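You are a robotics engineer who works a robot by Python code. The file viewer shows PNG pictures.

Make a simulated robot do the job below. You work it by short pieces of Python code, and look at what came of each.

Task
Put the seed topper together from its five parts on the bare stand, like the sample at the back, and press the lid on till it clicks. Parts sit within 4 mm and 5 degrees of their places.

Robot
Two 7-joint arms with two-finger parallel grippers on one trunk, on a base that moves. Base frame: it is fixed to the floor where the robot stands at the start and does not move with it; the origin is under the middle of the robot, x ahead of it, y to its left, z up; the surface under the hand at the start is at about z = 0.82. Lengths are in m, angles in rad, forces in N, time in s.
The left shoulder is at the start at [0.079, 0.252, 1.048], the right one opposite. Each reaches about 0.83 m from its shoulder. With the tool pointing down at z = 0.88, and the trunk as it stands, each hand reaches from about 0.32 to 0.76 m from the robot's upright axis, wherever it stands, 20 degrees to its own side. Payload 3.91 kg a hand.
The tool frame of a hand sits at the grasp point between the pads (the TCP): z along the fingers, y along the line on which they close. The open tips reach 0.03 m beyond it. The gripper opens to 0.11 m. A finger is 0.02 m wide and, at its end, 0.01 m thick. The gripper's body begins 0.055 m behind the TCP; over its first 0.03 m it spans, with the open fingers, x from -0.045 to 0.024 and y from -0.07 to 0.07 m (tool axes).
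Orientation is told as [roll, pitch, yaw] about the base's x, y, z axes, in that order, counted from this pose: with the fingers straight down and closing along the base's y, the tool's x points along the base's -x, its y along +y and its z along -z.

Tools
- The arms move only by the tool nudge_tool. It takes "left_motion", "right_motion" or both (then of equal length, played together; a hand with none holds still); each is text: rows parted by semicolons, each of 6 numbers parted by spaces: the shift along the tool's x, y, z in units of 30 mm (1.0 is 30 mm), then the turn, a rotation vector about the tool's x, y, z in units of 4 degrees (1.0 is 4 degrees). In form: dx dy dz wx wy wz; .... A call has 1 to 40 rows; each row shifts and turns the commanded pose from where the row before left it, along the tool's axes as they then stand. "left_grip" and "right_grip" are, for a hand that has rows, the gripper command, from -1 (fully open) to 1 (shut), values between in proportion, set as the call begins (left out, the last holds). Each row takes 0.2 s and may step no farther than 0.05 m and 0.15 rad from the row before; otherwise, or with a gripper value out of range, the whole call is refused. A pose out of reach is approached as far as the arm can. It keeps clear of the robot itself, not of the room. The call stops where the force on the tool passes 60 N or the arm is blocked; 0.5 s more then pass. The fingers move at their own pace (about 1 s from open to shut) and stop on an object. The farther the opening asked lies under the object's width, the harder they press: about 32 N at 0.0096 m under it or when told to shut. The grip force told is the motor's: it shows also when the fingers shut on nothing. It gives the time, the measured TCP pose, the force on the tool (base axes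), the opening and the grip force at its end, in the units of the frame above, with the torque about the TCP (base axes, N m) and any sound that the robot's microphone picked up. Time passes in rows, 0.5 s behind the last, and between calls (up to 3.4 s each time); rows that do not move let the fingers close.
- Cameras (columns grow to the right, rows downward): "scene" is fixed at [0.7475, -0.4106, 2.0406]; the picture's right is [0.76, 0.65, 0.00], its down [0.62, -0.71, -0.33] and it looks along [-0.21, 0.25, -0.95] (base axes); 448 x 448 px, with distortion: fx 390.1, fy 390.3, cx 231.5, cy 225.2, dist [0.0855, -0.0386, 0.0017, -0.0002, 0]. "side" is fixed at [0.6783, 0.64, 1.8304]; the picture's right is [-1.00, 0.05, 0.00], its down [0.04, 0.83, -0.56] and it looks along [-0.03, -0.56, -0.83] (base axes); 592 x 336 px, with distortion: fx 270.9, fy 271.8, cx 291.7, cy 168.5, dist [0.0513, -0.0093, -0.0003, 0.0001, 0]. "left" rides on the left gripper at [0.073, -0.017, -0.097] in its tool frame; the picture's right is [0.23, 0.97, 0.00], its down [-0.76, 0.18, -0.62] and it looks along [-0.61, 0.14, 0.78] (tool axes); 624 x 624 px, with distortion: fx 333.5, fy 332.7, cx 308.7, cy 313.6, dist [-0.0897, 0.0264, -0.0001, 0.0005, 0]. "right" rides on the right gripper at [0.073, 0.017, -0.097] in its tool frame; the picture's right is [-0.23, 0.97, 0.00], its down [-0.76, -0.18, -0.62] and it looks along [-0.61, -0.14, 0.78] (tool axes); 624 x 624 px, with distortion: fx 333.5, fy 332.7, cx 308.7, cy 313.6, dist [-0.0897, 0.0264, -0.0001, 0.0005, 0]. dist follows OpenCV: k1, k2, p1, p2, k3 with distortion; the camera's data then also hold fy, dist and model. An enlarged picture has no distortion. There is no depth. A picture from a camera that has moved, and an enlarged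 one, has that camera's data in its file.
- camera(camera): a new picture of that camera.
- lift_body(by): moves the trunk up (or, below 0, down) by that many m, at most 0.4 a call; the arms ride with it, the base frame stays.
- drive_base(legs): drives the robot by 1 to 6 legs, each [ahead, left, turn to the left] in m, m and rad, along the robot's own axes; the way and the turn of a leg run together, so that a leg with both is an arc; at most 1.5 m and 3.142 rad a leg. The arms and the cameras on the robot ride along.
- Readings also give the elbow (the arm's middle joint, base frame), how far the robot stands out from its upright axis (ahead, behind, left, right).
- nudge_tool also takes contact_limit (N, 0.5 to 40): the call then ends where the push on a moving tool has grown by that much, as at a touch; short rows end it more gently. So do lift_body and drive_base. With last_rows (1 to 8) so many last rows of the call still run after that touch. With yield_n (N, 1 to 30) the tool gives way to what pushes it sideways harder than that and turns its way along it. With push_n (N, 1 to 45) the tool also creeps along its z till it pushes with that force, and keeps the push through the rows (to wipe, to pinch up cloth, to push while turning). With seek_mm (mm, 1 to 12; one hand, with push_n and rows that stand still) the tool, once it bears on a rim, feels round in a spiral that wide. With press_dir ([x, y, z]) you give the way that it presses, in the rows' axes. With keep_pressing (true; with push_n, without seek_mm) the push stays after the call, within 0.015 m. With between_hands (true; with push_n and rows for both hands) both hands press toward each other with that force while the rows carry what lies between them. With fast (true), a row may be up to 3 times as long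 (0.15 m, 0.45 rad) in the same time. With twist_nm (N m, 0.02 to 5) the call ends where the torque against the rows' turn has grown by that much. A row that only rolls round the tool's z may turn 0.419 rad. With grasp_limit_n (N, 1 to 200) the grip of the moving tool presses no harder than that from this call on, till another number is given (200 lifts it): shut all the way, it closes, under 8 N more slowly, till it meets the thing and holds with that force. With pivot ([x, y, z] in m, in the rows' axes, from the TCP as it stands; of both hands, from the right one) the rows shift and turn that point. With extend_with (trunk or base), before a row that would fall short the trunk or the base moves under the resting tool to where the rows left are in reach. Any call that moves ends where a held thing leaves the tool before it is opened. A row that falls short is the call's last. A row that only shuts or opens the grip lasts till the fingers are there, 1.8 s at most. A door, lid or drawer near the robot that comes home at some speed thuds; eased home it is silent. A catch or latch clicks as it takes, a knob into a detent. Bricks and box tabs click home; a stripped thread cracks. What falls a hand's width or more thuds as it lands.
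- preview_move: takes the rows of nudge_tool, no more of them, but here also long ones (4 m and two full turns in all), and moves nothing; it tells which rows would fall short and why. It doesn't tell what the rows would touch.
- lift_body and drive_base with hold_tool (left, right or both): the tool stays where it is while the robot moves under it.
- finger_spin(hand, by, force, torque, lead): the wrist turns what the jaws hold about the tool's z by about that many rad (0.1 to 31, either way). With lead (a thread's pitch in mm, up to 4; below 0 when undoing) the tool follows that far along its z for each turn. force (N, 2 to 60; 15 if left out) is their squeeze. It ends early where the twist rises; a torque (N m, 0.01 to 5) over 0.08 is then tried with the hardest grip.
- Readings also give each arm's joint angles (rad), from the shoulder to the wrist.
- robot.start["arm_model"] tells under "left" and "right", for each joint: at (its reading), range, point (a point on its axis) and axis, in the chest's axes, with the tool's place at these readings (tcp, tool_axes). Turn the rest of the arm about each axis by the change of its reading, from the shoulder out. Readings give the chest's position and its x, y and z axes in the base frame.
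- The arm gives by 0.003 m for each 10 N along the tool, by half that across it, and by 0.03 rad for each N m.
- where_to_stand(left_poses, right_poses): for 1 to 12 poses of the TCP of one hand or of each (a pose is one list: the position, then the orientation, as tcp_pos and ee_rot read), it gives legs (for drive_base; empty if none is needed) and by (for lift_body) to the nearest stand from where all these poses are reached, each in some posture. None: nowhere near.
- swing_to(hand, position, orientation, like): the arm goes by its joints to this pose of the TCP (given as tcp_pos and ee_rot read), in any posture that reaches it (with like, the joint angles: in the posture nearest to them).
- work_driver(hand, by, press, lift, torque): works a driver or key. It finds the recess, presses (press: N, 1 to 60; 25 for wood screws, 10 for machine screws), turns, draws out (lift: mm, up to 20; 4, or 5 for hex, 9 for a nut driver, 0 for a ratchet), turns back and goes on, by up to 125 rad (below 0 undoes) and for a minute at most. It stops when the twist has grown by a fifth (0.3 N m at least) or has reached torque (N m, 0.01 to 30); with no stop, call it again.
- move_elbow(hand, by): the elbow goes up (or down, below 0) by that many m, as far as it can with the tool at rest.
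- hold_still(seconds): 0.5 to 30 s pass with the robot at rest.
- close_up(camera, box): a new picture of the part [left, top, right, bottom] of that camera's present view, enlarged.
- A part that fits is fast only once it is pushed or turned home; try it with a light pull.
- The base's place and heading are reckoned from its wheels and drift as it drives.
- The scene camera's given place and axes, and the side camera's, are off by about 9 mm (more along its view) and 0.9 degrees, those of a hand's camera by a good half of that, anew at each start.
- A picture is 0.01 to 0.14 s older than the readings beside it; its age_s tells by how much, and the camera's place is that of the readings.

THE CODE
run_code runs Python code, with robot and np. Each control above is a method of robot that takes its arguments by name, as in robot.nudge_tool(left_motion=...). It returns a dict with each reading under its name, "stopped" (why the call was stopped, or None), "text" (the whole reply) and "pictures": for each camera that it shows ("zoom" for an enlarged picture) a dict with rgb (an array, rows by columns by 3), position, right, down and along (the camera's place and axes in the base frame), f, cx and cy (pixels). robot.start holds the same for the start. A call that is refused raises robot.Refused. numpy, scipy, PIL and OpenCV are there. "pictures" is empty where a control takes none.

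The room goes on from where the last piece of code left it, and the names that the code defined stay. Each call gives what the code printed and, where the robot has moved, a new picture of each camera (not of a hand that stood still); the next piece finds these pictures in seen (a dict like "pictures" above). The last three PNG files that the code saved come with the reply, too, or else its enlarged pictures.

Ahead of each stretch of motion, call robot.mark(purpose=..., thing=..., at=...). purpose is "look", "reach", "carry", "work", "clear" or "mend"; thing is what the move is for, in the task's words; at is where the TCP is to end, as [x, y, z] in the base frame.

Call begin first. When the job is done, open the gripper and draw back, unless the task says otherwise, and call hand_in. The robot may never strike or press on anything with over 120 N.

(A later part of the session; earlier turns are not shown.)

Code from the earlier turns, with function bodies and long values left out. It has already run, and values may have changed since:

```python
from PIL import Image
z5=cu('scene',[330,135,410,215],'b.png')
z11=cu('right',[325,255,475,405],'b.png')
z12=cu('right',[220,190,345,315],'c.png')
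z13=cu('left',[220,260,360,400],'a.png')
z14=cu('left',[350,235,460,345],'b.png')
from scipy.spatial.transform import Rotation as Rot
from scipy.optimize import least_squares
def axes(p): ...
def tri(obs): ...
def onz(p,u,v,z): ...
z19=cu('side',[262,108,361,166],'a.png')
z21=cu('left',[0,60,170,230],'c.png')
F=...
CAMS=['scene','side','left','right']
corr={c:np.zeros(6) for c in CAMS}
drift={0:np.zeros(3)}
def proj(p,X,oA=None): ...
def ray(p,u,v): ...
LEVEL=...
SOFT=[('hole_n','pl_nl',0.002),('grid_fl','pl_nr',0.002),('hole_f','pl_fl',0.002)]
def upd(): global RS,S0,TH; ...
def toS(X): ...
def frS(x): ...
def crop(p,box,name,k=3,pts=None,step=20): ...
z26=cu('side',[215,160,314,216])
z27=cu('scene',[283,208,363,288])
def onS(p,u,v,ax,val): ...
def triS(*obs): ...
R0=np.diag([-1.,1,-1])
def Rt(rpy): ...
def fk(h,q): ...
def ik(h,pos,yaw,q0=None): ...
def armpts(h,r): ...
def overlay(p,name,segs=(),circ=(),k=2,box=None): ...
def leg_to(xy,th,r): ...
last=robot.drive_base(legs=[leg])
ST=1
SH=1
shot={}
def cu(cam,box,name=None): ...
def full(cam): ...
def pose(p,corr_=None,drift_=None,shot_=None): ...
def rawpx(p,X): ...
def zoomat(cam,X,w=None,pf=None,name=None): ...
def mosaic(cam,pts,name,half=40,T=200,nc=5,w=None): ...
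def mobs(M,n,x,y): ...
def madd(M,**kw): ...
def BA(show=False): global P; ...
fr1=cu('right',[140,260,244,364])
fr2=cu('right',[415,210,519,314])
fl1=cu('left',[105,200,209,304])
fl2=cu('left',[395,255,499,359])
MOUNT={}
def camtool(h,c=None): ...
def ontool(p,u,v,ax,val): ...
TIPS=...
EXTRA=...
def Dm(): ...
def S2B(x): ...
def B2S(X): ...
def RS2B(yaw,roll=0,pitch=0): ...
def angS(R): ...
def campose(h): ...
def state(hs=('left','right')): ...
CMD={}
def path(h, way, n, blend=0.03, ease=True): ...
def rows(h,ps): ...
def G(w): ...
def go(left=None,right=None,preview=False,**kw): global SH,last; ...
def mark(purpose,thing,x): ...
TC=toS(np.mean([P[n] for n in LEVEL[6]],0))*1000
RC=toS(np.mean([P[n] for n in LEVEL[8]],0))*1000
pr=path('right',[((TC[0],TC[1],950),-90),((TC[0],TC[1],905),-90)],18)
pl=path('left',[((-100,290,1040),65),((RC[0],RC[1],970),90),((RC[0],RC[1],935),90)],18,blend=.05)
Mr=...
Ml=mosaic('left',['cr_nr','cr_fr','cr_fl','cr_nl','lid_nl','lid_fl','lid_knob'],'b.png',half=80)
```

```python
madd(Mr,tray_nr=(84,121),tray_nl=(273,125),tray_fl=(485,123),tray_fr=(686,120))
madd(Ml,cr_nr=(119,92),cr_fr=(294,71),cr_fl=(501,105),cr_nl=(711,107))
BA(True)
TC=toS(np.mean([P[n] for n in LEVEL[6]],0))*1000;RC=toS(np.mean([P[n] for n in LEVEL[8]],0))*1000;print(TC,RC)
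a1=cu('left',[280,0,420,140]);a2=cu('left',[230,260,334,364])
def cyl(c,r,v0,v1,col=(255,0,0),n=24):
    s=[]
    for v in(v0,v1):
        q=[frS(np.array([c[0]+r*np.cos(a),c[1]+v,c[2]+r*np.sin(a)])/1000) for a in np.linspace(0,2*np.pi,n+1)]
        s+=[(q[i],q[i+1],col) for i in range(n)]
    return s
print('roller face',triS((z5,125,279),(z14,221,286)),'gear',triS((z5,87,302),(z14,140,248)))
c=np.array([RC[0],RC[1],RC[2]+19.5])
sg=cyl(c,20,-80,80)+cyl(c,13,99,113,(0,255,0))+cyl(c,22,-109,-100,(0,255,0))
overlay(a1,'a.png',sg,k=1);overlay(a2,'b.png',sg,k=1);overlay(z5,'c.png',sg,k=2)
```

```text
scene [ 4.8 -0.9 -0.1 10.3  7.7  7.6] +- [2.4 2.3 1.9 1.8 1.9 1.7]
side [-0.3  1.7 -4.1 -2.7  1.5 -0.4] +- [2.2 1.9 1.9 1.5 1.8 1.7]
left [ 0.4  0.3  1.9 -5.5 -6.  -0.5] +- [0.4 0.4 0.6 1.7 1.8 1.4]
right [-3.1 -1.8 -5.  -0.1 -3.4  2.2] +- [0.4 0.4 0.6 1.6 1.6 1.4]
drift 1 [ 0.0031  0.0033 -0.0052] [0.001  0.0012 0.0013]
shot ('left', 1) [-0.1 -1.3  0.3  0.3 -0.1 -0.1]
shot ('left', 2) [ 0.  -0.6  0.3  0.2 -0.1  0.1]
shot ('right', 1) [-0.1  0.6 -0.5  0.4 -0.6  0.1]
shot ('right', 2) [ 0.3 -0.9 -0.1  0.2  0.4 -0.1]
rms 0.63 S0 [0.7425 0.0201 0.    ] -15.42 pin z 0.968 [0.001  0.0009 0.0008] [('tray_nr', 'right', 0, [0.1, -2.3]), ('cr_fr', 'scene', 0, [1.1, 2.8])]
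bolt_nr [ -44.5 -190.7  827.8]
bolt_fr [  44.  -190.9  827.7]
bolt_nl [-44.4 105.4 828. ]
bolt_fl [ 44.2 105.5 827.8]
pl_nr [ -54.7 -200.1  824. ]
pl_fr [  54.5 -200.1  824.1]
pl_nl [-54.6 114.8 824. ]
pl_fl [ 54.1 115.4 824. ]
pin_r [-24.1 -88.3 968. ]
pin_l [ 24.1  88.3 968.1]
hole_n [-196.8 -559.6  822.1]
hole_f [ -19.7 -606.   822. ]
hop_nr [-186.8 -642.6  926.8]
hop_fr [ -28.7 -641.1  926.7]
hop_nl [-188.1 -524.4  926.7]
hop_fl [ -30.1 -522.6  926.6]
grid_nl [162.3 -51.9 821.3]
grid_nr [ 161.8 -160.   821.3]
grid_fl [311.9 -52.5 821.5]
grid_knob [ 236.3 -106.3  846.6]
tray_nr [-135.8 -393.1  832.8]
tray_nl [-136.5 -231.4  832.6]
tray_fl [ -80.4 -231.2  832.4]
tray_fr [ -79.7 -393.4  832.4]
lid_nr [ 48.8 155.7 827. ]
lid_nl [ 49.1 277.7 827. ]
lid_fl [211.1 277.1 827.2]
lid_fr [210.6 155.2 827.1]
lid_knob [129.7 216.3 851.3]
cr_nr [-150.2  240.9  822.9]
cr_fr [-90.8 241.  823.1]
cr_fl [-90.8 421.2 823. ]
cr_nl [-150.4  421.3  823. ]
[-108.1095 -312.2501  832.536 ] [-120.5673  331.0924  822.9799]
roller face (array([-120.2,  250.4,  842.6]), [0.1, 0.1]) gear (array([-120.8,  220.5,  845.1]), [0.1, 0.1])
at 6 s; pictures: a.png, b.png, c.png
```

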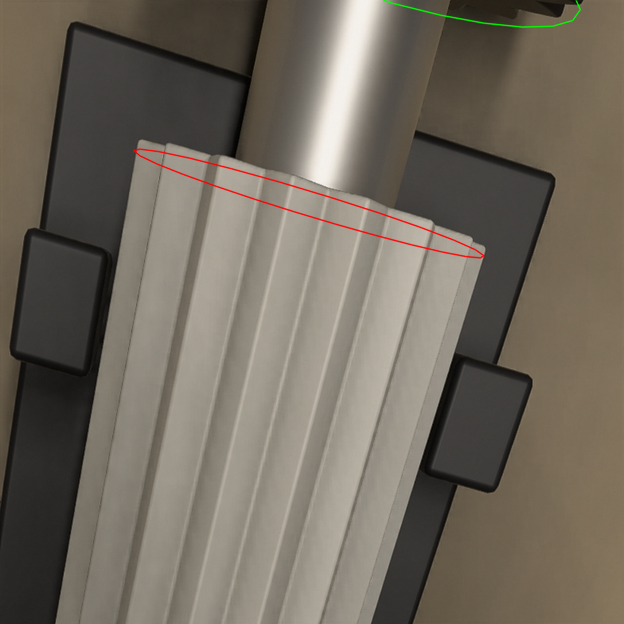

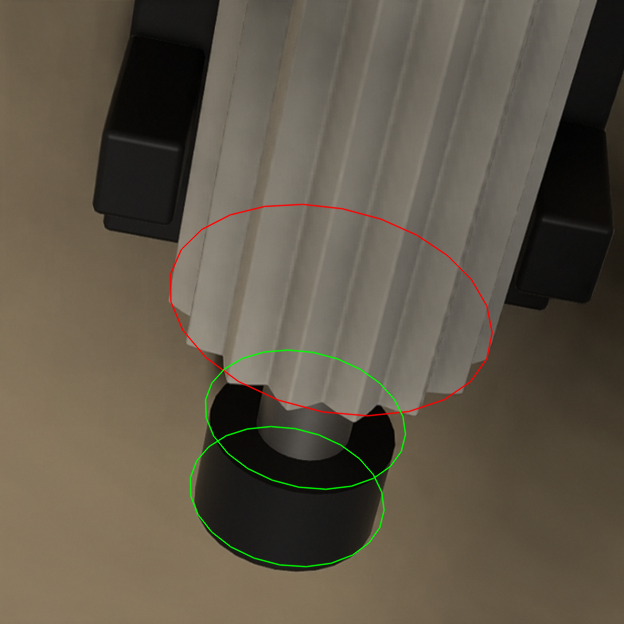

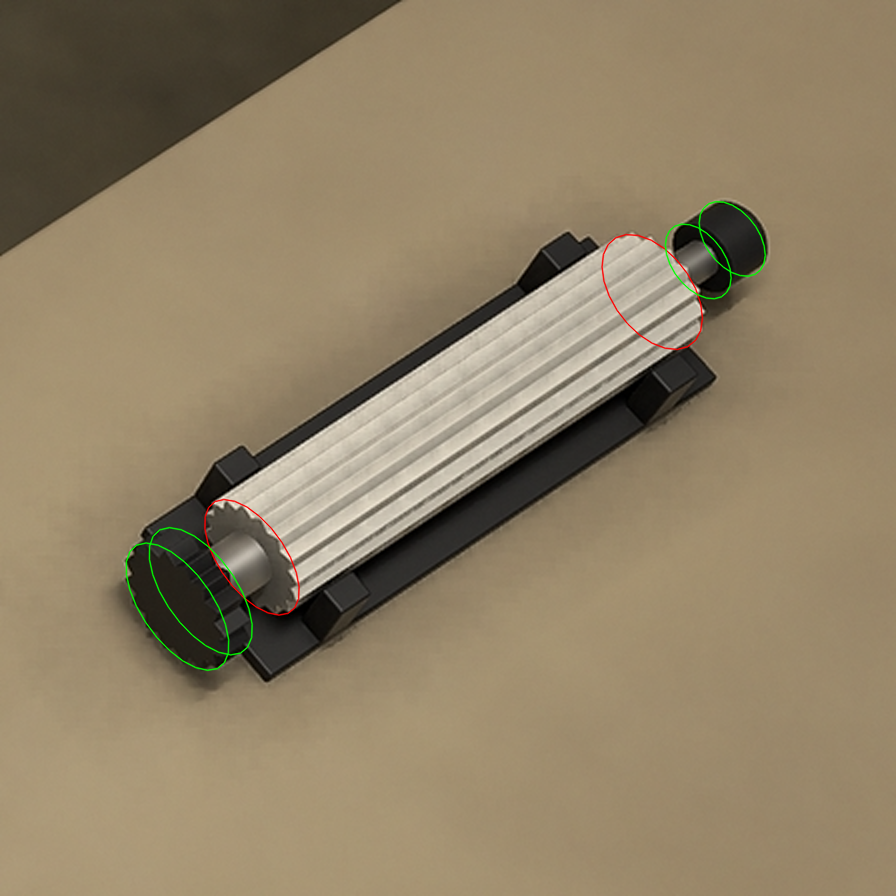

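```python
def actual(h,oA=None,p=None):
    o,A=oA or pose(p or full(h));m,M=camtool(h);R=A@M.T
    return toS(o-R@m)*1000,RS.T@R
def cmdS(h): return B2S(CMD[h][0]),RS.T@Dm()[0]@CMD[h][1]
for h in('left','right'):
    X,R=actual(h);Xc,Rc=cmdS(h);print(h,X.round(1),angS(R),Xc.round(1),angS(Rc))
print('tray bottom',onS(z12,66,195,0,-135.8),onS(z12,565,211,0,-136.5),onS(z21,332,223,0,-136.5),onS(z19,283,219,1,-231.4))
print('plate bottom',onS(z11,96,89,0,-54.7),onS(z26,356,282,1,115))
print('tray yaw',np.degrees(np.arctan2(0.7,162)))
```

```text
left [-120.7  332.3  937. ] [-0.1  -0.01 90.05] [-120.4  332.7  935. ] [ 0.   -0.   90.04]
right [-106.9 -313.8  903.1] [  0.2   -0.05 -89.96] [-107.2 -312.6  905. ] [  0.     0.   -89.96]
tray bottom [-135.8 -392.3  816.5] [-136.5 -231.3  817.1] [-136.5 -232.2  814.9] [-136.6 -231.4  817.3]
plate bottom [ -54.7 -198.2  817.3] [-54.2 115.  815.8]
tray yaw 0.2475728151231416
at 6 s; pictures: none, as the robot has not moved
```

```python
ok=go(path('left',[((-120.4,331.3,857.5),90)],7),path('right',[((-108.3,-311.2,851.8),-89.75)],7))
if ok and not last['stopped']:
    go([CMD['left']]*4,[CMD['right']]*4,left_grip=1,right_grip=1)
```

```text
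left cmd [-120.4  331.3  857.5] [-0.  0. 90.] | read [-123.3  330.2  858.9] [-0.06  0.06 90.01] | cam [-121.4  331.4  860.2] [-0.01 -0.07 90.02]
   F [-0.2 -0.6  0.8] M [0.01 0.   0.01] w 0.0699 0.1 q [2.391, 1.545, -1.819, 2.244, -1.567, 1.562, -0.888] elbow [-381.  500. 1050.]
right cmd [-108.3 -311.2  851.8] [  0.    -0.   -89.75] | read [-109.1 -311.1  852.3] [  0.17   0.06 -90.01] | cam [-108.1 -313.8  850.9] [ -0.01   0.   -89.93]
   F [ 0.4  0.1 -0.1] M [ 0.02 -0.01  0.03] w 0.0799 0.0 q [2.416, 1.018, -1.901, 2.372, -1.545, 1.398, -0.227] elbow [-206. -600. 1092.]
stopped: None chest [0.3063, 0.0502, 1.0605] {"left joints allow a turn about the tool's z of": [2.094, -3.84], "right joints allow a turn about the tool's z of": [3.142, -2.793]}
left cmd [-120.4  331.3  857.5] [-0.  0. 90.] | read [-123.   330.2  858.7] [-0.06 -0.06 90.01] | cam [-121.1  331.3  859.9] [-0.01 -0.14 90.02]
   F [ 0.2 -0.5  0.3] M [ 0.04 -0.01 -0.02] w 0.0387 31.7 q [2.391, 1.545, -1.819, 2.244, -1.569, 1.562, -0.888] elbow [-381.  500. 1050.]
right cmd [-108.3 -311.2  851.8] [  0.    -0.   -89.75] | read [-109.1 -311.1  852.4] [  0.17   0.06 -90.01] | cam [-108.1 -313.7  851. ] [  0.    -0.03 -89.92]
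   F [ 0.6 -0.3 -0.5] M [ 0.03 -0.01  0.  ] w 0.056 32.2 q [2.416, 1.018, -1.901, 2.372, -1.545, 1.398, -0.227] elbow [-206. -600. 1092.]
stopped: None chest [0.3064, 0.0501, 1.0605] {'left_mean force': [-0.02, -0.2, 0.08], 'right_mean force': [0.27, 0.26, 0.2], "left joints allow a turn about the tool's z of": [2.094, -3.84], "right joints allow a turn about the tool's z of": [3.142, -2.793]}
at 10 s; pictures: scene, right, left, side
```

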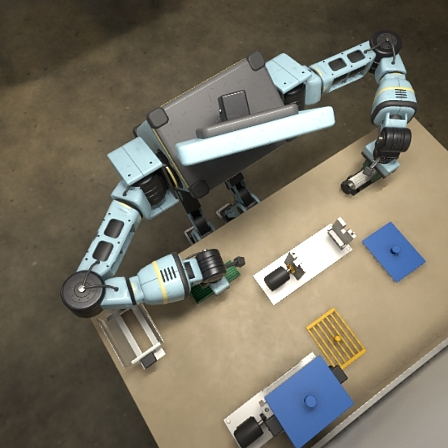

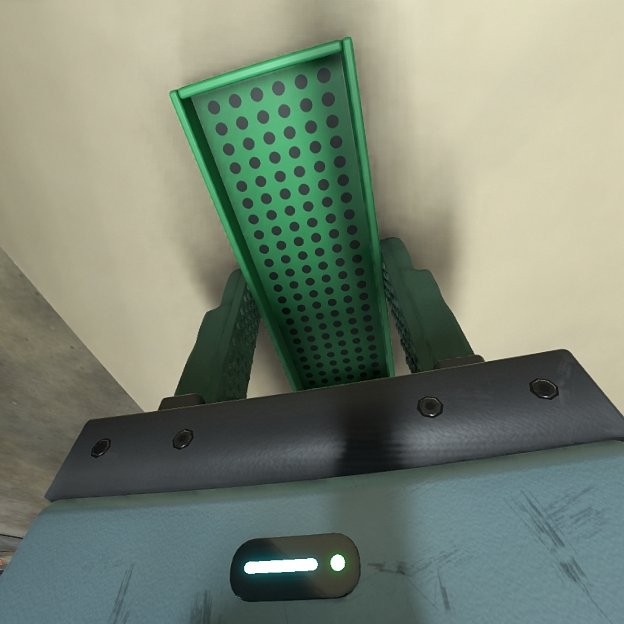

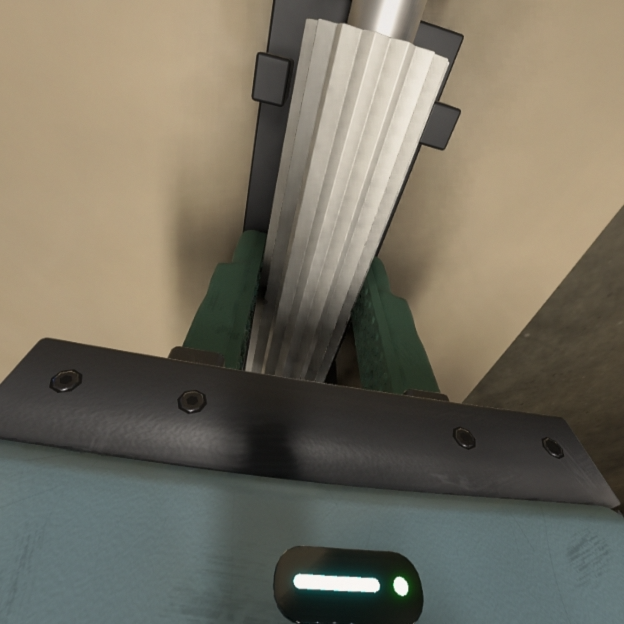

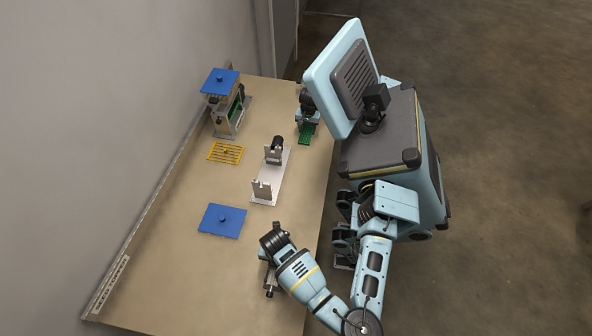

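```python
tg=full('right')
mark('carry','green sieve tray',(0,0,910))
go(right=path('right',[((-108,-305,920),-90),((-92,-70,1025),-90),((0,1,1022),-90),((0,1,1000),-90)],18,blend=.025))
def box(c,hs,R=np.eye(3),col=(255,0,0)):
    V={(a,b,d):frS((np.array(c)+R@(np.array([a,b,d])*hs))/1000) for a in(-1,1) for b in(-1,1) for d in(-1,1)}
    return [(V[k],V[j],col) for k in V for j in V if k<j and sum(x!=y for x,y in zip(k,j))==1]
b1=zoomat('side',frS([0,.04,.96]),name='a.png');b2=zoomat('scene',frS([0,0,.96]),w=90,name='b.png')
```

```text
right cmd [   0.    1. 1000.] [  0.  -0. -90.] | read [  -0.8    0.4 1000.1] [  0.17   0.06 -90.01] | cam [  -1.6   -1.1 1000.6] [  0.05   0.01 -89.94]
   F [-0.4 -0.6 -0.4] M [0.   0.03 0.01] w 0.056 32.1 q [2.545, -0.024, -1.655, 1.314, -1.164, 1.583, -0.23] elbow [ -98. -292. 1172.]
stopped: None chest [0.3068, 0.0497, 1.0585] {"right joints allow a turn about the tool's z of": [3.491, -2.793]}
at 14 s; pictures: scene, right, side, a.png, b.png
```

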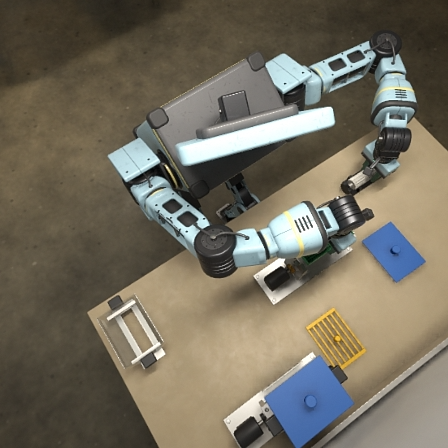

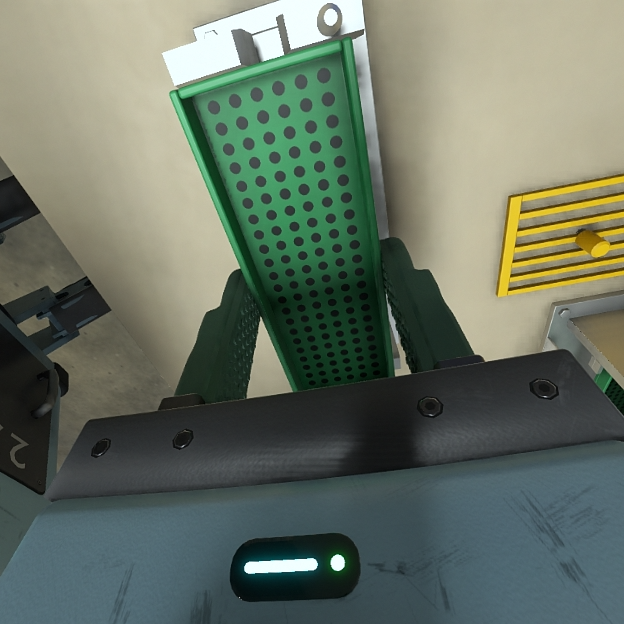

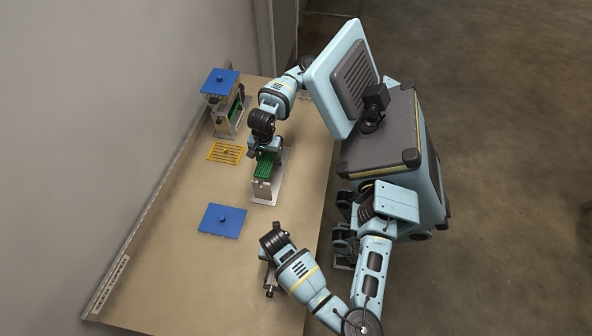

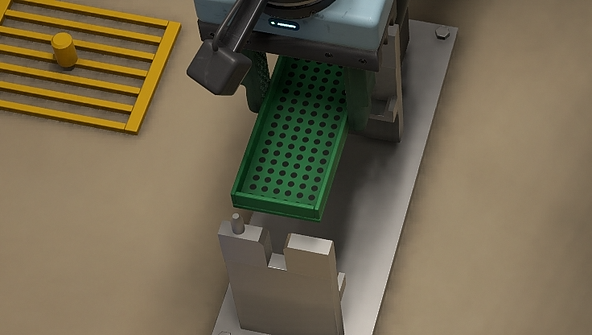

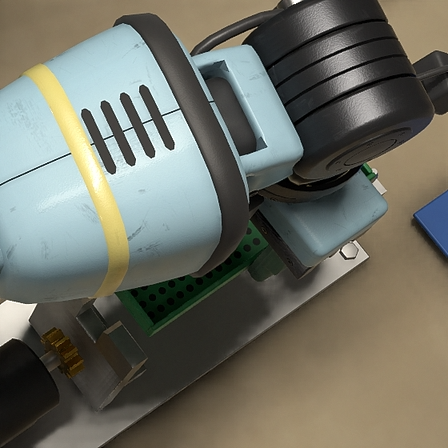

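```python
F['ul_on']=[(z26,325,150.5),(z27,320,50),(z13,248,307)];P['ul_on']=tri(F['ul_on'])[0]
F['ul_in']=[(z26,329,136.5),(z27,306,61),(z13,217,295)];P['ul_in']=tri(F['ul_in'])[0]
F['ul_of']=[(z26,214.5,129.5),(z27,408,157)];P['ul_of']=tri(F['ul_of'])[0]
LEVEL.append(['ul_on','ul_in','ul_of'])
X,R=actual('right')
pts={n:P[n] for n in['pin_l','ul_on','ul_in','pl_nl','grid_nl','grid_nr','grid_knob']}
pts['t_nl']=frS((X+R@[81,-28,18])/1000);pts['t_fl']=frS((X+R@[81,28,18])/1000)
Mr=mosaic('right',pts,'a.png',half=80)
pts2={'t_nl':pts['t_nl'],'t_fl':pts['t_fl'],'t_fr':frS((X+R@[-81,28,18])/1000),'pin_l':P['pin_l']}
Ms=mosaic('side',pts2,'b.png',half=25);Mc=mosaic('scene',pts2,'c.png',half=25)
```

```text
at 14 s; pictures: a.png, b.png, c.png
```

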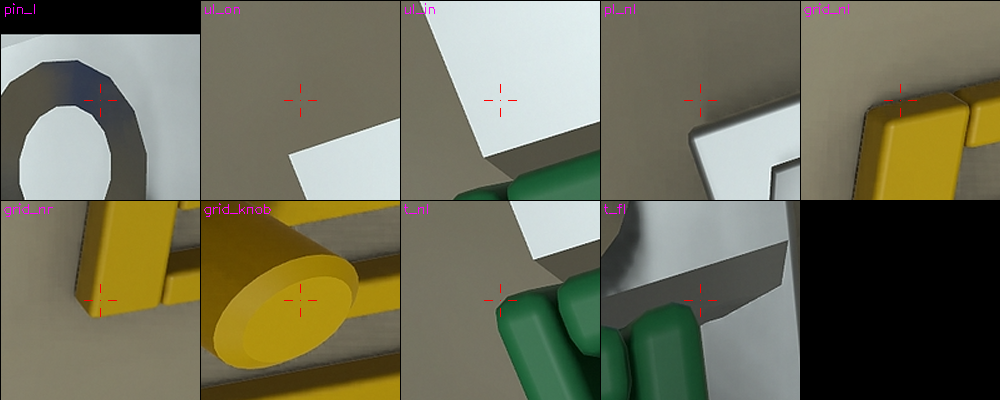

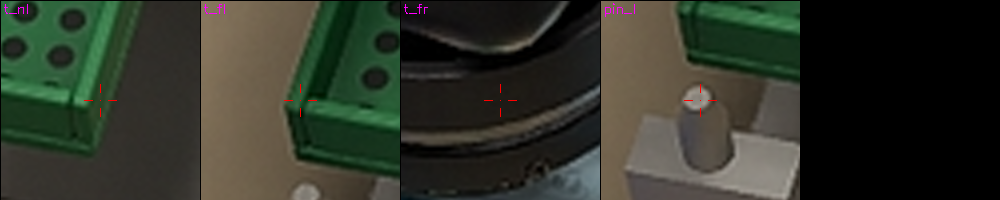

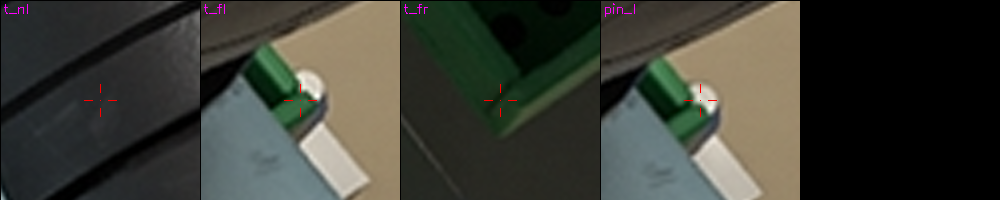

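```python
import inspect
SIG=[.0015]*3+[.003]*3
def BA(show=False):
    global P
    names=list(F);sts=[s for s in drift if s>0]
    shs=sorted({(p['cam'],p['sh']) for n in F for p,_,_ in F[n] if p['cam'] in('left','right')})
    x0=np.concatenate([corr[c] for c in CAMS]+[drift[s] for s in sts]+[shot.get(s,np.zeros(6)) for s in shs]+[P[n] if n in P else tri(F[n])[0] for n in names])
    k1=24+3*len(sts);k0=k1+6*len(shs)
    obs=[(i,p,u,v) for i,n in enumerate(names) for p,u,v in F[n]]
    keys={};
    for i,p,u,v in obs: keys.setdefault((p['cam'],p['sh'] if p['cam'] in('left','right') else 0),p)
    kl=list(keys);ki=np.array([kl.index((p['cam'],p['sh'] if p['cam'] in('left','right') else 0)) for i,p,u,v in obs]);pi=np.array([o[0] for o in obs])
    nuv=np.array([[(u-p['cx'])/p['f'],(v-p['cy'])/p['f']] for i,p,u,v in obs]);ff=np.array([o[1]['f'] for o in obs])
    def un(x):
        return {c:x[6*i:6*i+6] for i,c in enumerate(CAMS)},{0:np.zeros(3),**{s:x[24+3*i:27+3*i] for i,s in enumerate(sts)}},{s:x[k1+6*i:k1+6*i+6] for i,s in enumerate(shs)},{n:x[k0+3*i:k0+3*i+3] for i,n in enumerate(names)}
    def res(x):
        c,d,sh,Pp=un(x);ps=[pose(keys[k],c,d,sh) for k in kl]
        O=np.array([a[0] for a in ps])[ki];A=np.array([a[1] for a in ps])[ki];D=x[k0:].reshape(-1,3)[pi]-O
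        q=np.einsum('ni,nij->nj',D,A);s=np.hypot(0.7/ff,0.0002/q[:,2])
        r=list(((q[:,:2]/q[:,2:]-nuv)/s[:,None]).ravel())
        for k in CAMS:
            s=1 if k in('scene','side') else 0.55
            r+=list(c[k][:3]/(np.array([.005,.005,.008])*s))+list(c[k][3:]/(0.009*s))
        for s in sts: r+=list(d[s]/[.02,.02,.03])
        for s in shs: r+=list(sh[s]/SIG)
        for g in LEVEL:
            zz=np.array([Pp[n][2] for n in g]);r+=list((zz-zz.mean())/0.0003)
        for a,b,s in SOFT: r.append((Pp[a][2]-Pp[b][2])/s)
        for e in EXTRA: r+=list(e(c,d,sh,Pp))
        return np.array(r)
    s=least_squares(res,x0,loss='soft_l1',f_scale=2,x_scale=0.01,max_nfev=15)
    c,d,sh,P=un(s.x);corr.update(c);drift.update(d);shot.update(sh);upd()
    cov=np.linalg.inv(s.jac.T@s.jac);sd=un(np.sqrt(np.diag(cov)))
    for k in CAMS: print(k,(c[k]*1000).round(1),'+-',(sd[0][k]*1000).round(1))
    for k in sts: print('drift',k,d[k],sd[1][k])
    for k in shs: print('shot',k,(sh[k]*1000).round(1))
    rr=s.fun[:2*len(obs)].reshape(-1,2)
    print('rms',rr.std().round(2),'S0',S0,np.degrees(TH).round(2),'pin z',P['pin_r'][2].round(4),sd[3]['pin_r'],[(names[o[0]],o[1]['cam'],o[1]['sh'],e.round(1).tolist()) for o,e in zip(obs,rr) if abs(e).max()>2.3])
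    if show:
      for n in (names if show is True else show): print(n,(toS(P[n])*1000).round(1))
madd(Mr,pin_l=(65,167),ul_on=(288,155),ul_in=(483,157),pl_nl=(689,132),grid_nl=(879,113),grid_nr=(90,318),grid_knob=(297,320),t_nl=(491,305),t_fl=(695,302))
madd(Ms,t_nl=(85,98),t_fl=(285,103));madd(Mc,t_fl=(319,106))
LEVEL.append(['t_nl','t_fl'])
BA(['t_nl','t_fl','pin_l','ul_in','ul_on','pl_nl','tray_nl','tray_nr','tray_fl'])
X,R=actual('right');Xc,Rc=cmdS('right');print(X.round(1),angS(R),Xc.round(1),angS(Rc))
for n in('t_nl','t_fl'): print(R.T@(toS(P[n])*1000-X))
print(onS(*mobs(Mc,'t_fr',503,137),2,P['t_fl'][2]*1000))
```

```text
scene [ 5.  -1.7  1.3 10.2  7.6  7.4] +- [2.4 2.3 2.6 1.8 1.8 2.4]
side [ 1.1  2.8 -3.  -1.9  0.8 -0.3] +- [2.4 1.9 2.7 1.5 1.9 2.3]
left [-0.   0.3  1.9 -5.4 -3.4 -0.2] +- [0.5 0.4 0.6 2.4 2.5 2.1]
right [-3.  -1.9 -4.7  0.4 -3.5  1.2] +- [0.4 0.4 0.6 1.9 2.1 2. ]
drift 1 [ 0.0031  0.0045 -0.006 ] [0.0016 0.002  0.0024]
shot ('left', 0) [-1.3 -0.2 -1.1 -0.   0.   0.2]
shot ('left', 1) [-0.3 -2.   0.1 -0.  -1.6 -0.9]
shot ('left', 2) [ 0.7 -1.2  0.1  0.2 -0.1  0.6]
shot ('right', 0) [ 0.8  0.7 -0.5 -0.5  0.7  0.8]
shot ('right', 1) [-0.1  0.6 -0.7  0.1 -0.3  0. ]
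shot ('right', 2) [ 0.2 -0.8 -0.4 -0.7  1.3 -0.2]
shot ('right', 5) [ 1.2 -1.2 -0.5  1.6 -1.1  0.5]
rms 0.68 S0 [0.7419 0.0204 0.    ] -15.4 pin z 0.9684 [0.0015 0.0014 0.001 ] [('grid_nl', 'right', 5, [3.0, 1.9]), ('grid_knob', 'right', 5, [-2.4, -0.4]), ('tray_nr', 'right', 0, [0.1, -2.4]), ('lid_nl', 'side', 0, [-2.4, -0.9]), ('cr_fr', 'scene', 0, [1.2, 2.7])]
t_nl [-27.7  81.3 983.7]
t_fl [ 28.   81.3 983.5]
pin_l [ 24.1  88.1 968.5]
ul_in [-35.9  83.6 952.6]
ul_on [-36.   94.1 952.6]
pl_nl [-54.5 114.9 824.4]
tray_nl [-136.3 -230.9  832.9]
tray_nr [-135.6 -392.5  833.2]
tray_fl [ -80.3 -230.8  832.8]
[   0.2    0.5 1000.1] [  0.14   0.02 -90.07] [   0.5    1.5 1000. ] [  0.    -0.   -90.07]
[ 80.7307 -28.0147  16.6947]
[80.845  27.6475 16.865 ]
[ 30.1 -84.5 983.5]
at 14 s; pictures: none, as the robot has not moved
```

```python
go(right=path('right',[((0.4,1.1,921),-90)],8))
if not last['stopped']:
    go(right=path('right',[((0.4,1.1,906.5),-90)],7,ease=False),contact_limit=3)
print(last['text'])
b1=zoomat('side',frS([0,.0,.9]),name='a.png')
```

```text
right cmd [  0.4   1.1 921. ] [  0.  -0. -90.] | read [  1.3   2.1 920.8] [  0.17   0.06 -90.08] | cam [  1.6  -1.6 919. ] [  0.17  -0.08 -90.04]
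   F [-0.3  0.3 -1. ] M [-0.01  0.02  0.01] w 0.056 31.7 q [2.438, -0.016, -1.749, 1.395, -1.251, 1.447, -0.19] elbow [ -85. -294. 1137.]
stopped: None chest [0.3069, 0.0497, 1.0584] {"right joints allow a turn about the tool's z of": [3.491, -2.793]}
right cmd [  0.4   1.1 906.5] [  0.  -0. -90.] | read [  0.9  -0.3 914.2] [  0.11  -0.   -90.14] | cam [  0.5  -0.5 914. ] [  0.09  -0.   -90.04]
   F [ 0.5  0.7 -0.7] M [ 0.01  0.04 -0.04] w 0.056 32.2 q [2.431, -0.014, -1.754, 1.403, -1.257, 1.438, -0.183] elbow [ -83. -296. 1138.]
stopped: stopped in row 5 (right hand): the force on the tool changed by as much as was asked; the commanded pose now lies on the row's line, as far along as the tool got chest [0.3068, 0.0497, 1.0584] {"right joints allow a turn about the tool's z of": [3.316, -2.793], 'stopped in row 5 (right hand)': "the force on the tool changed by as much as was asked; the commanded pose now lies on the row's line, as far along as the tool got"}
clock: 16.9
left_tcp_pos: [0.7067, 0.3715, 0.8587]
left_ee_rot: [-0.001, 0.001, 1.307]
left_wrist_force: [0.6, 0.5, 0.1]
left_moment: [0.06, 0.01, 0.02]
left_width: 0.0387
left_gripper_force: 32.0
left_joint angles: [2.393, 1.545, -1.817, 2.244, -1.567, 1.564, -0.888]
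left_elbow: [0.5015, 0.6028, 1.0486]
right_tcp_pos: [0.7394, 0.0198, 0.9142]
right_ee_rot: [0.0, 0.002, -1.836]
right_wrist_force: [0.7, 0.5, -0.7]
right_moment: [0.02, 0.04, -0.04]
right_width: 0.056
right_gripper_force: 32.2
right_joint angles: [2.431, -0.014, -1.754, 1.403, -1.257, 1.438, -0.183]
right_elbow: [0.5812, -0.2438, 1.138]
right joints allow a turn about the tool's z of: [3.316, -2.793]
trunk travel left (down, up): [-0.31, 0.204]
robot x, y, heading: [0.2471, 0.0676, -0.249]
stands out: [0.545, 0.314, 0.652, 0.309]
chest position: [0.3068, 0.0497, 1.0584]
chest axes: [[0.8125, -0.2052, -0.5457], [0.2449, 0.9696, 0.0], [0.5291, -0.1336, 0.838]]
stopped in row 5 (right hand): the force on the tool changed by as much as was asked; the commanded pose now lies on the row's line, as far along as the tool got
at 17 s; pictures: scene, right, side, a.png
```

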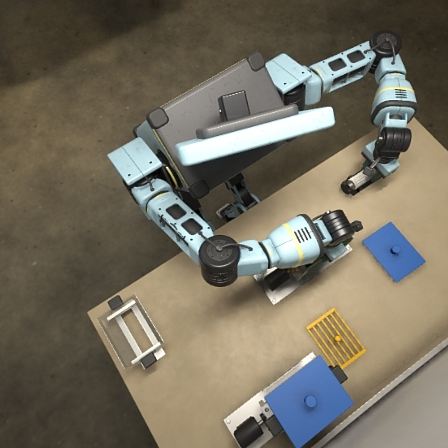

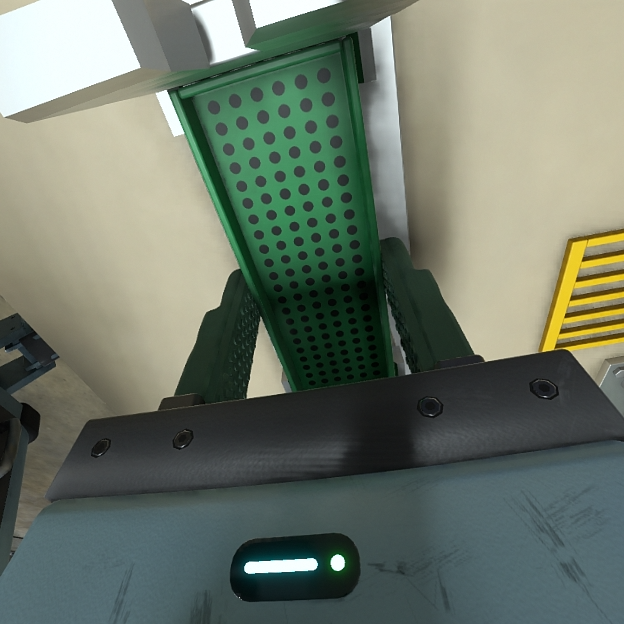

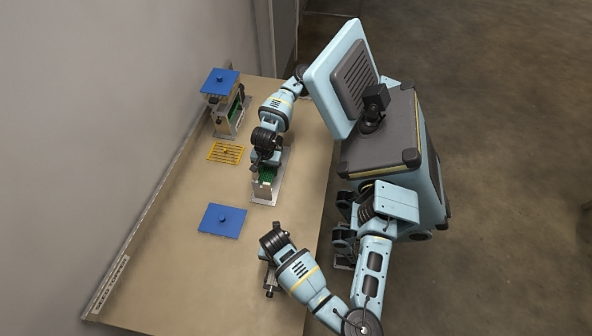

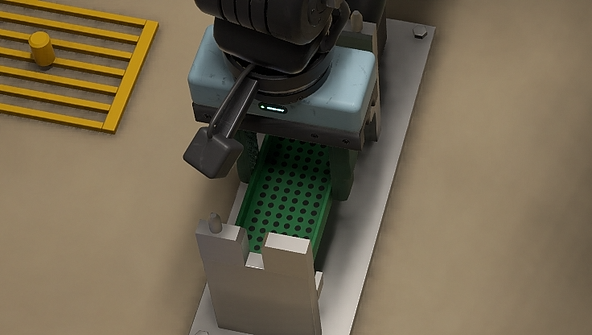

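```python
c1=cu('right',[300,0,404,104]);c2=cu('right',[130,50,234,154])
sg=box((0,75.75,872.5),(36,7.75,3.5))+box((32.6,75.75,880),(3.4,7.75,4),col=(255,255,0))+box((-32.6,75.75,880),(3.4,7.75,4),col=(255,255,0))+box((0,88.8,888.5),(36,5.25,64.1),col=(0,255,255))+box((0,-42.4,821),(54.4,157.3,3.4),col=(255,0,255))
for c in(c1,c2): c['rgb']=(255*(c['rgb']/255.)**.7).astype(np.uint8)
overlay(c1,'a.png',sg,k=1);overlay(c2,'b.png',sg,k=1)
b2=zoomat('scene',frS([0,-.05,.9]),name='c.png')
```

```text
at 17 s; pictures: a.png, b.png, c.png
```

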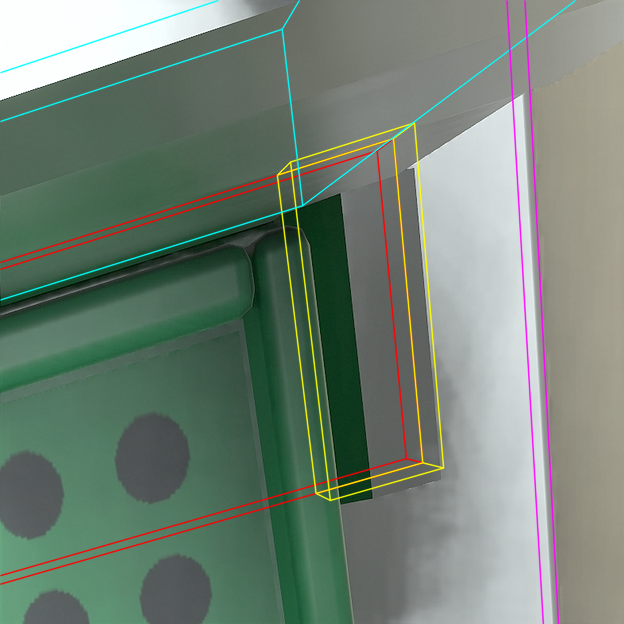

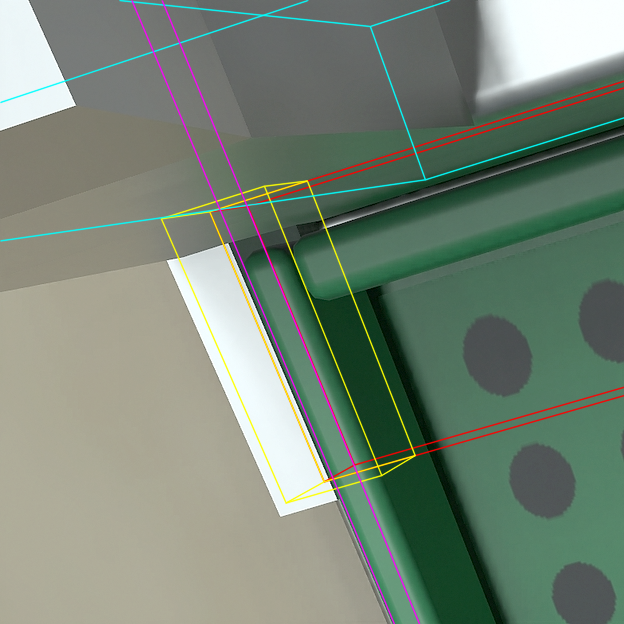

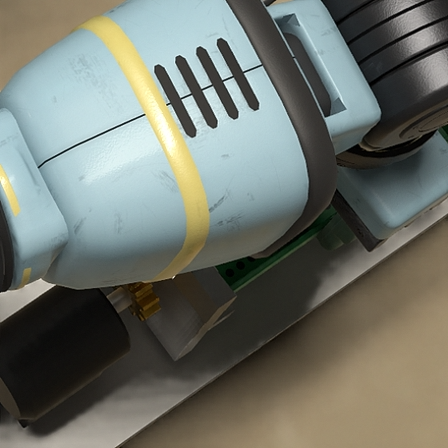

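```python
for zz in(.028,.030,.032,.034):
    a=[ontool(c2,167,261,2,zz),ontool(c2,281,517,2,zz),ontool(c1,414,168,2,zz),ontool(c1,441,480,2,zz),ontool(c1,341,193,2,zz),ontool(c2,228,243,2,zz)]
    print(zz,(np.array(a)[:,:2]*1000).round(1).tolist())
```

```text
0.028 [[81.9, -36.5], [67.9, -36.4], [82.1, 34.9], [68.1, 34.9], [82.0, 30.9], [81.9, -32.5]]
0.03 [[82.0, -37.3], [67.8, -37.3], [82.2, 35.2], [68.0, 35.2], [82.1, 31.1], [81.9, -33.2]]
0.032 [[82.0, -38.1], [67.6, -38.1], [82.2, 35.5], [67.8, 35.5], [82.1, 31.4], [82.0, -34.0]]
0.034 [[82.1, -38.9], [67.5, -38.9], [82.3, 35.8], [67.6, 35.8], [82.2, 31.6], [82.1, -34.7]]
at 17 s; pictures: none, as the robot has not moved
```

```python
CMD['right']=(S2B((0.4,1.1,914.3)),CMD['right'][1])
go(right=path('right',[((-0.3,0,912.5),-90),((-0.3,-0.1,908.3),-90)],4,blend=0,ease=False),contact_limit=6)
c1=cu('right',[300,0,404,104]);c2=cu('right',[130,50,234,154])
Image.fromarray(np.hstack([c2['rgb'],c1['rgb']])).point(lambda v:255*(v/255)**.7).save('a.png')
```

```text
right cmd [ -0.3  -0.1 908.3] [  0.  -0. -90.] | read [  0.7  -1.  911.7] [  0.17  -0.   -90.02] | cam [  0.9  -1.5 910.6] [  0.11   0.   -90.  ]
   F [1.1 0.3 2.6] M [0.04 0.   0.01] w 0.056 31.8 q [2.424, -0.012, -1.758, 1.408, -1.264, 1.433, -0.182] elbow [ -84. -297. 1134.]
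stopped: None chest [0.3066, 0.0497, 1.0585] {"right joints allow a turn about the tool's z of": [3.316, -2.793]}
at 18 s; pictures: scene, right, side, a.png
```

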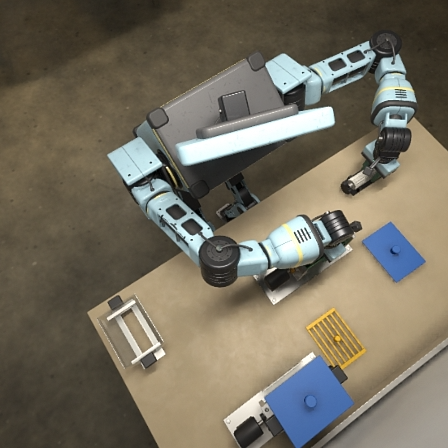

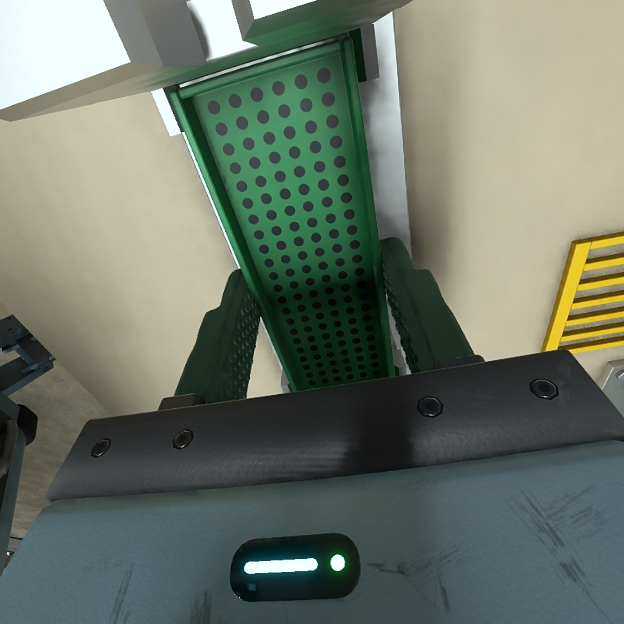

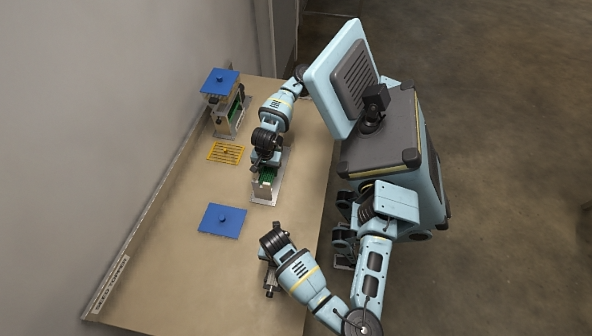

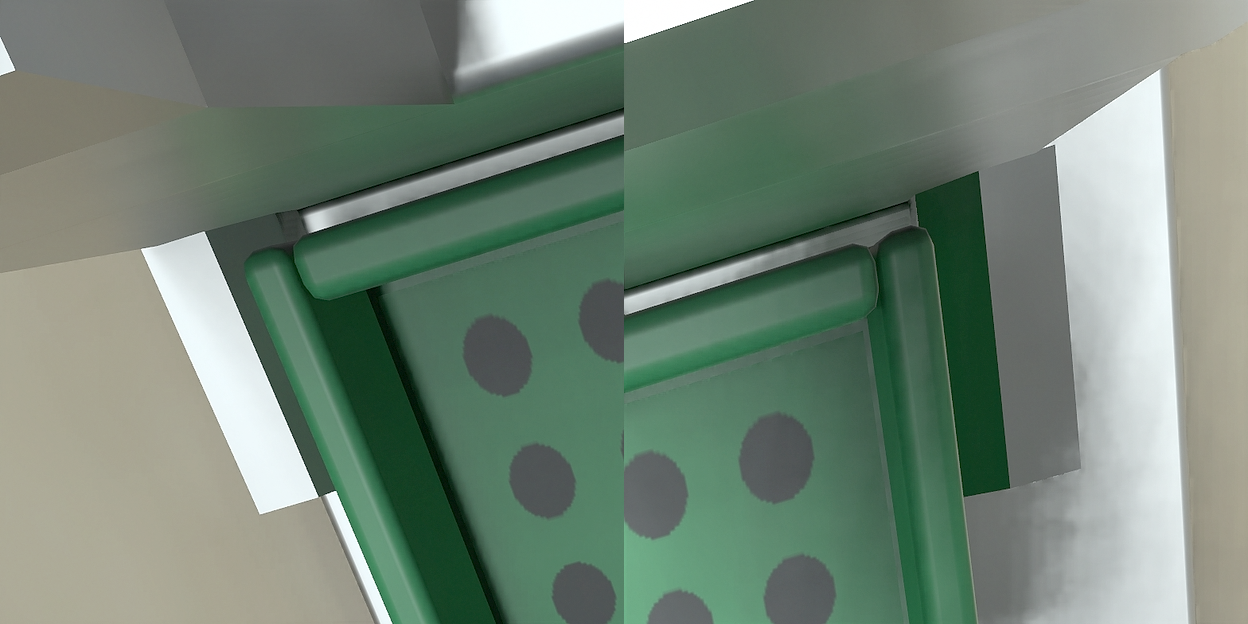

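```python
for zz in(.024,.025,.026,.033):
    a=[ontool(c2,141,249,2,zz),ontool(c2,260,515,2,zz),ontool(c1,431,145,2,zz),ontool(c1,457,469,2,zz),ontool(c2,298,210,2,zz),ontool(c1,287,202,2,zz)]
    print(zz,(np.array(a)[:,:2]*1000).round(1).tolist())
HC=toS((P['hole_n']+P['hole_f'])/2)*1000
d=toS(P['hole_f'])-toS(P['hole_n']);dp=toS(P['pin_r'])-toS(P['pin_l'])
print(HC,np.degrees(np.arctan2(d[1],d[0])),np.degrees(np.arctan2(dp[1],dp[0])),np.linalg.norm(d),np.linalg.norm(dp))
for n in LEVEL[4]: print(n,toS(P[n])*1000)
```

```text
0.024 [[82.6, -36.0], [68.6, -36.1], [82.7, 35.2], [68.7, 35.2], [82.2, -26.3], [82.2, 27.6]]
0.025 [[82.7, -36.5], [68.6, -36.5], [82.7, 35.4], [68.6, 35.4], [82.3, -26.7], [82.2, 27.7]]
0.026 [[82.7, -36.9], [68.5, -36.9], [82.7, 35.5], [68.6, 35.5], [82.3, -27.0], [82.3, 27.8]]
0.033 [[83.0, -39.8], [68.0, -39.8], [83.0, 36.7], [68.0, 36.7], [82.5, -29.4], [82.5, 28.5]]
[-108.1428 -582.0168  822.6314] -14.657181840164176 -105.3159563251987 0.18293684249094083 0.18262617101284268
hop_nr [-186.6103 -641.6435  927.3019]
hop_fr [ -28.6817 -640.1233  927.2158]
hop_nl [-187.8295 -523.6494  927.131 ]
hop_fl [ -30.0864 -521.8053  927.1129]
at 18 s; pictures: none, as the robot has not moved
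```

```python
pr=path('right',[((-0.3,-0.1,1035),-90),((-108.7,-524.5,1030),0.6),((-108.7,-524.5,980),0.6)],26,blend=.035)
pl=path('left',[((-120.4,331.3,925),90),((-95,290,1030),90),((0,0,1032),90),((0,0,987),90)],26,blend=.025)
print([round(np.linalg.norm(a[0]-b[0]),3) for a,b in zip(pl,pr)])
print(np.array([B2S(a[0]) for a in pl]).round(0)[10:].tolist())
go(pl,pr,preview=True)
```

```text
[np.float64(0.357), np.float64(0.358), np.float64(0.359), np.float64(0.36), np.float64(0.361), np.float64(0.366), np.float64(0.378), np.float64(0.393), np.float64(0.41), np.float64(0.422), np.float64(0.428), np.float64(0.435), np.float64(0.441), np.float64(0.448), np.float64(0.456), np.float64(0.463), np.float64(0.472), np.float64(0.48), np.float64(0.489), np.float64(0.499), np.float64(0.508), np.float64(0.521), np.float64(0.53), np.float64(0.536), np.float64(0.536), np.float64(0.536)]
[[-84.0, 256.0, 1030.0], [-76.0, 233.0, 1030.0], [-69.0, 211.0, 1031.0], [-62.0, 188.0, 1031.0], [-54.0, 165.0, 1031.0], [-47.0, 142.0, 1031.0], [-39.0, 120.0, 1031.0], [-32.0, 97.0, 1031.0], [-24.0, 74.0, 1031.0], [-17.0, 51.0, 1032.0], [-9.0, 29.0, 1032.0], [-3.0, 10.0, 1028.0], [-0.0, 1.0, 1017.0], [-0.0, -0.0, 1003.0], [-0.0, -0.0, 993.0], [-0.0, -0.0, 987.0]]
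PREVIEW every row is in reach
at 18 s; pictures: scene, side
```

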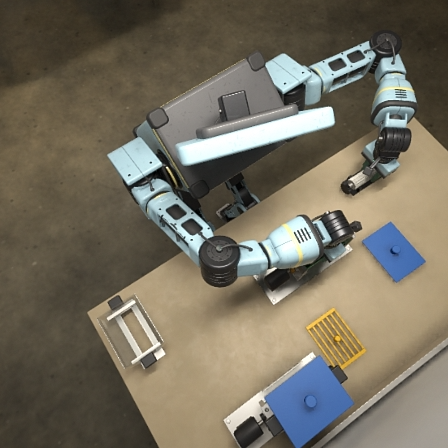

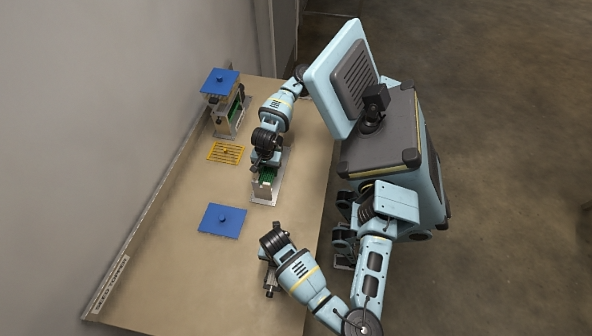

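```python
mark('clear','green sieve tray',(0,0,908))
go(right=[CMD['right']],right_grip=G(72))
if last['right_width']>0.066:
    mark('carry','roller (left hand); right hand goes on to the hopper',(0,0,942))
    go(pl,pr)
```

```text
right cmd [ -0.3  -0.1 908.3] [  0.  -0. -90.] | read [ -0.3  -0.5 909. ] [  0.17  -0.   -90.02] | cam [ -0.3  -2.9 909.7] [  0.1   -0.01 -90.05]
   F [-0.7  0.5 -0.2] M [0.   0.02 0.  ] w 0.0719 0.0 q [2.423, -0.012, -1.759, 1.41, -1.265, 1.429, -0.18] elbow [ -84. -295. 1133.]
stopped: None chest [0.3068, 0.0497, 1.0584] {'left_mean force': [0.39, -0.19, 0.22], 'right_mean force': [-0.03, -0.21, 1.18], "right joints allow a turn about the tool's z of": [3.316, -2.793]}
left cmd [ -0.  -0. 987.] [-0.  0. 90.] | read [  0.5   1.  989.2] [-0.06 -0.06 89.94] | cam [ -0.6  -0.4 991. ] [-0.04 -0.05 89.93]
   F [-0.2  0.  -2.7] M [0.02 0.01 0.  ] w 0.0387 32.1 q [2.519, 0.429, -1.644, 1.723, -1.229, 1.6, -0.298] elbow [-118.  284. 1159.]
right cmd [-108.7 -524.5  980. ] [0.  0.  0.6] | read [-108.7 -524.2  979.4] [-0.06 -0.11  0.28] | cam [-109.3 -527.   980.1] [-0.13 -0.06  0.28]
   F [-0.3 -0.1  0.7] M [-0.02  0.03  0.  ] w 0.0719 0.0 q [2.375, 1.541, -1.4, 2.101, -1.358, 1.908, -2.534] elbow [-364. -667. 1062.]
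stopped: None chest [0.3069, 0.0496, 1.0585] {"left joints allow a turn about the tool's z of": [2.793, -3.491], "right joints allow a turn about the tool's z of": [5.411, -0.349]}
at 24 s; pictures: scene, right, left, side
```

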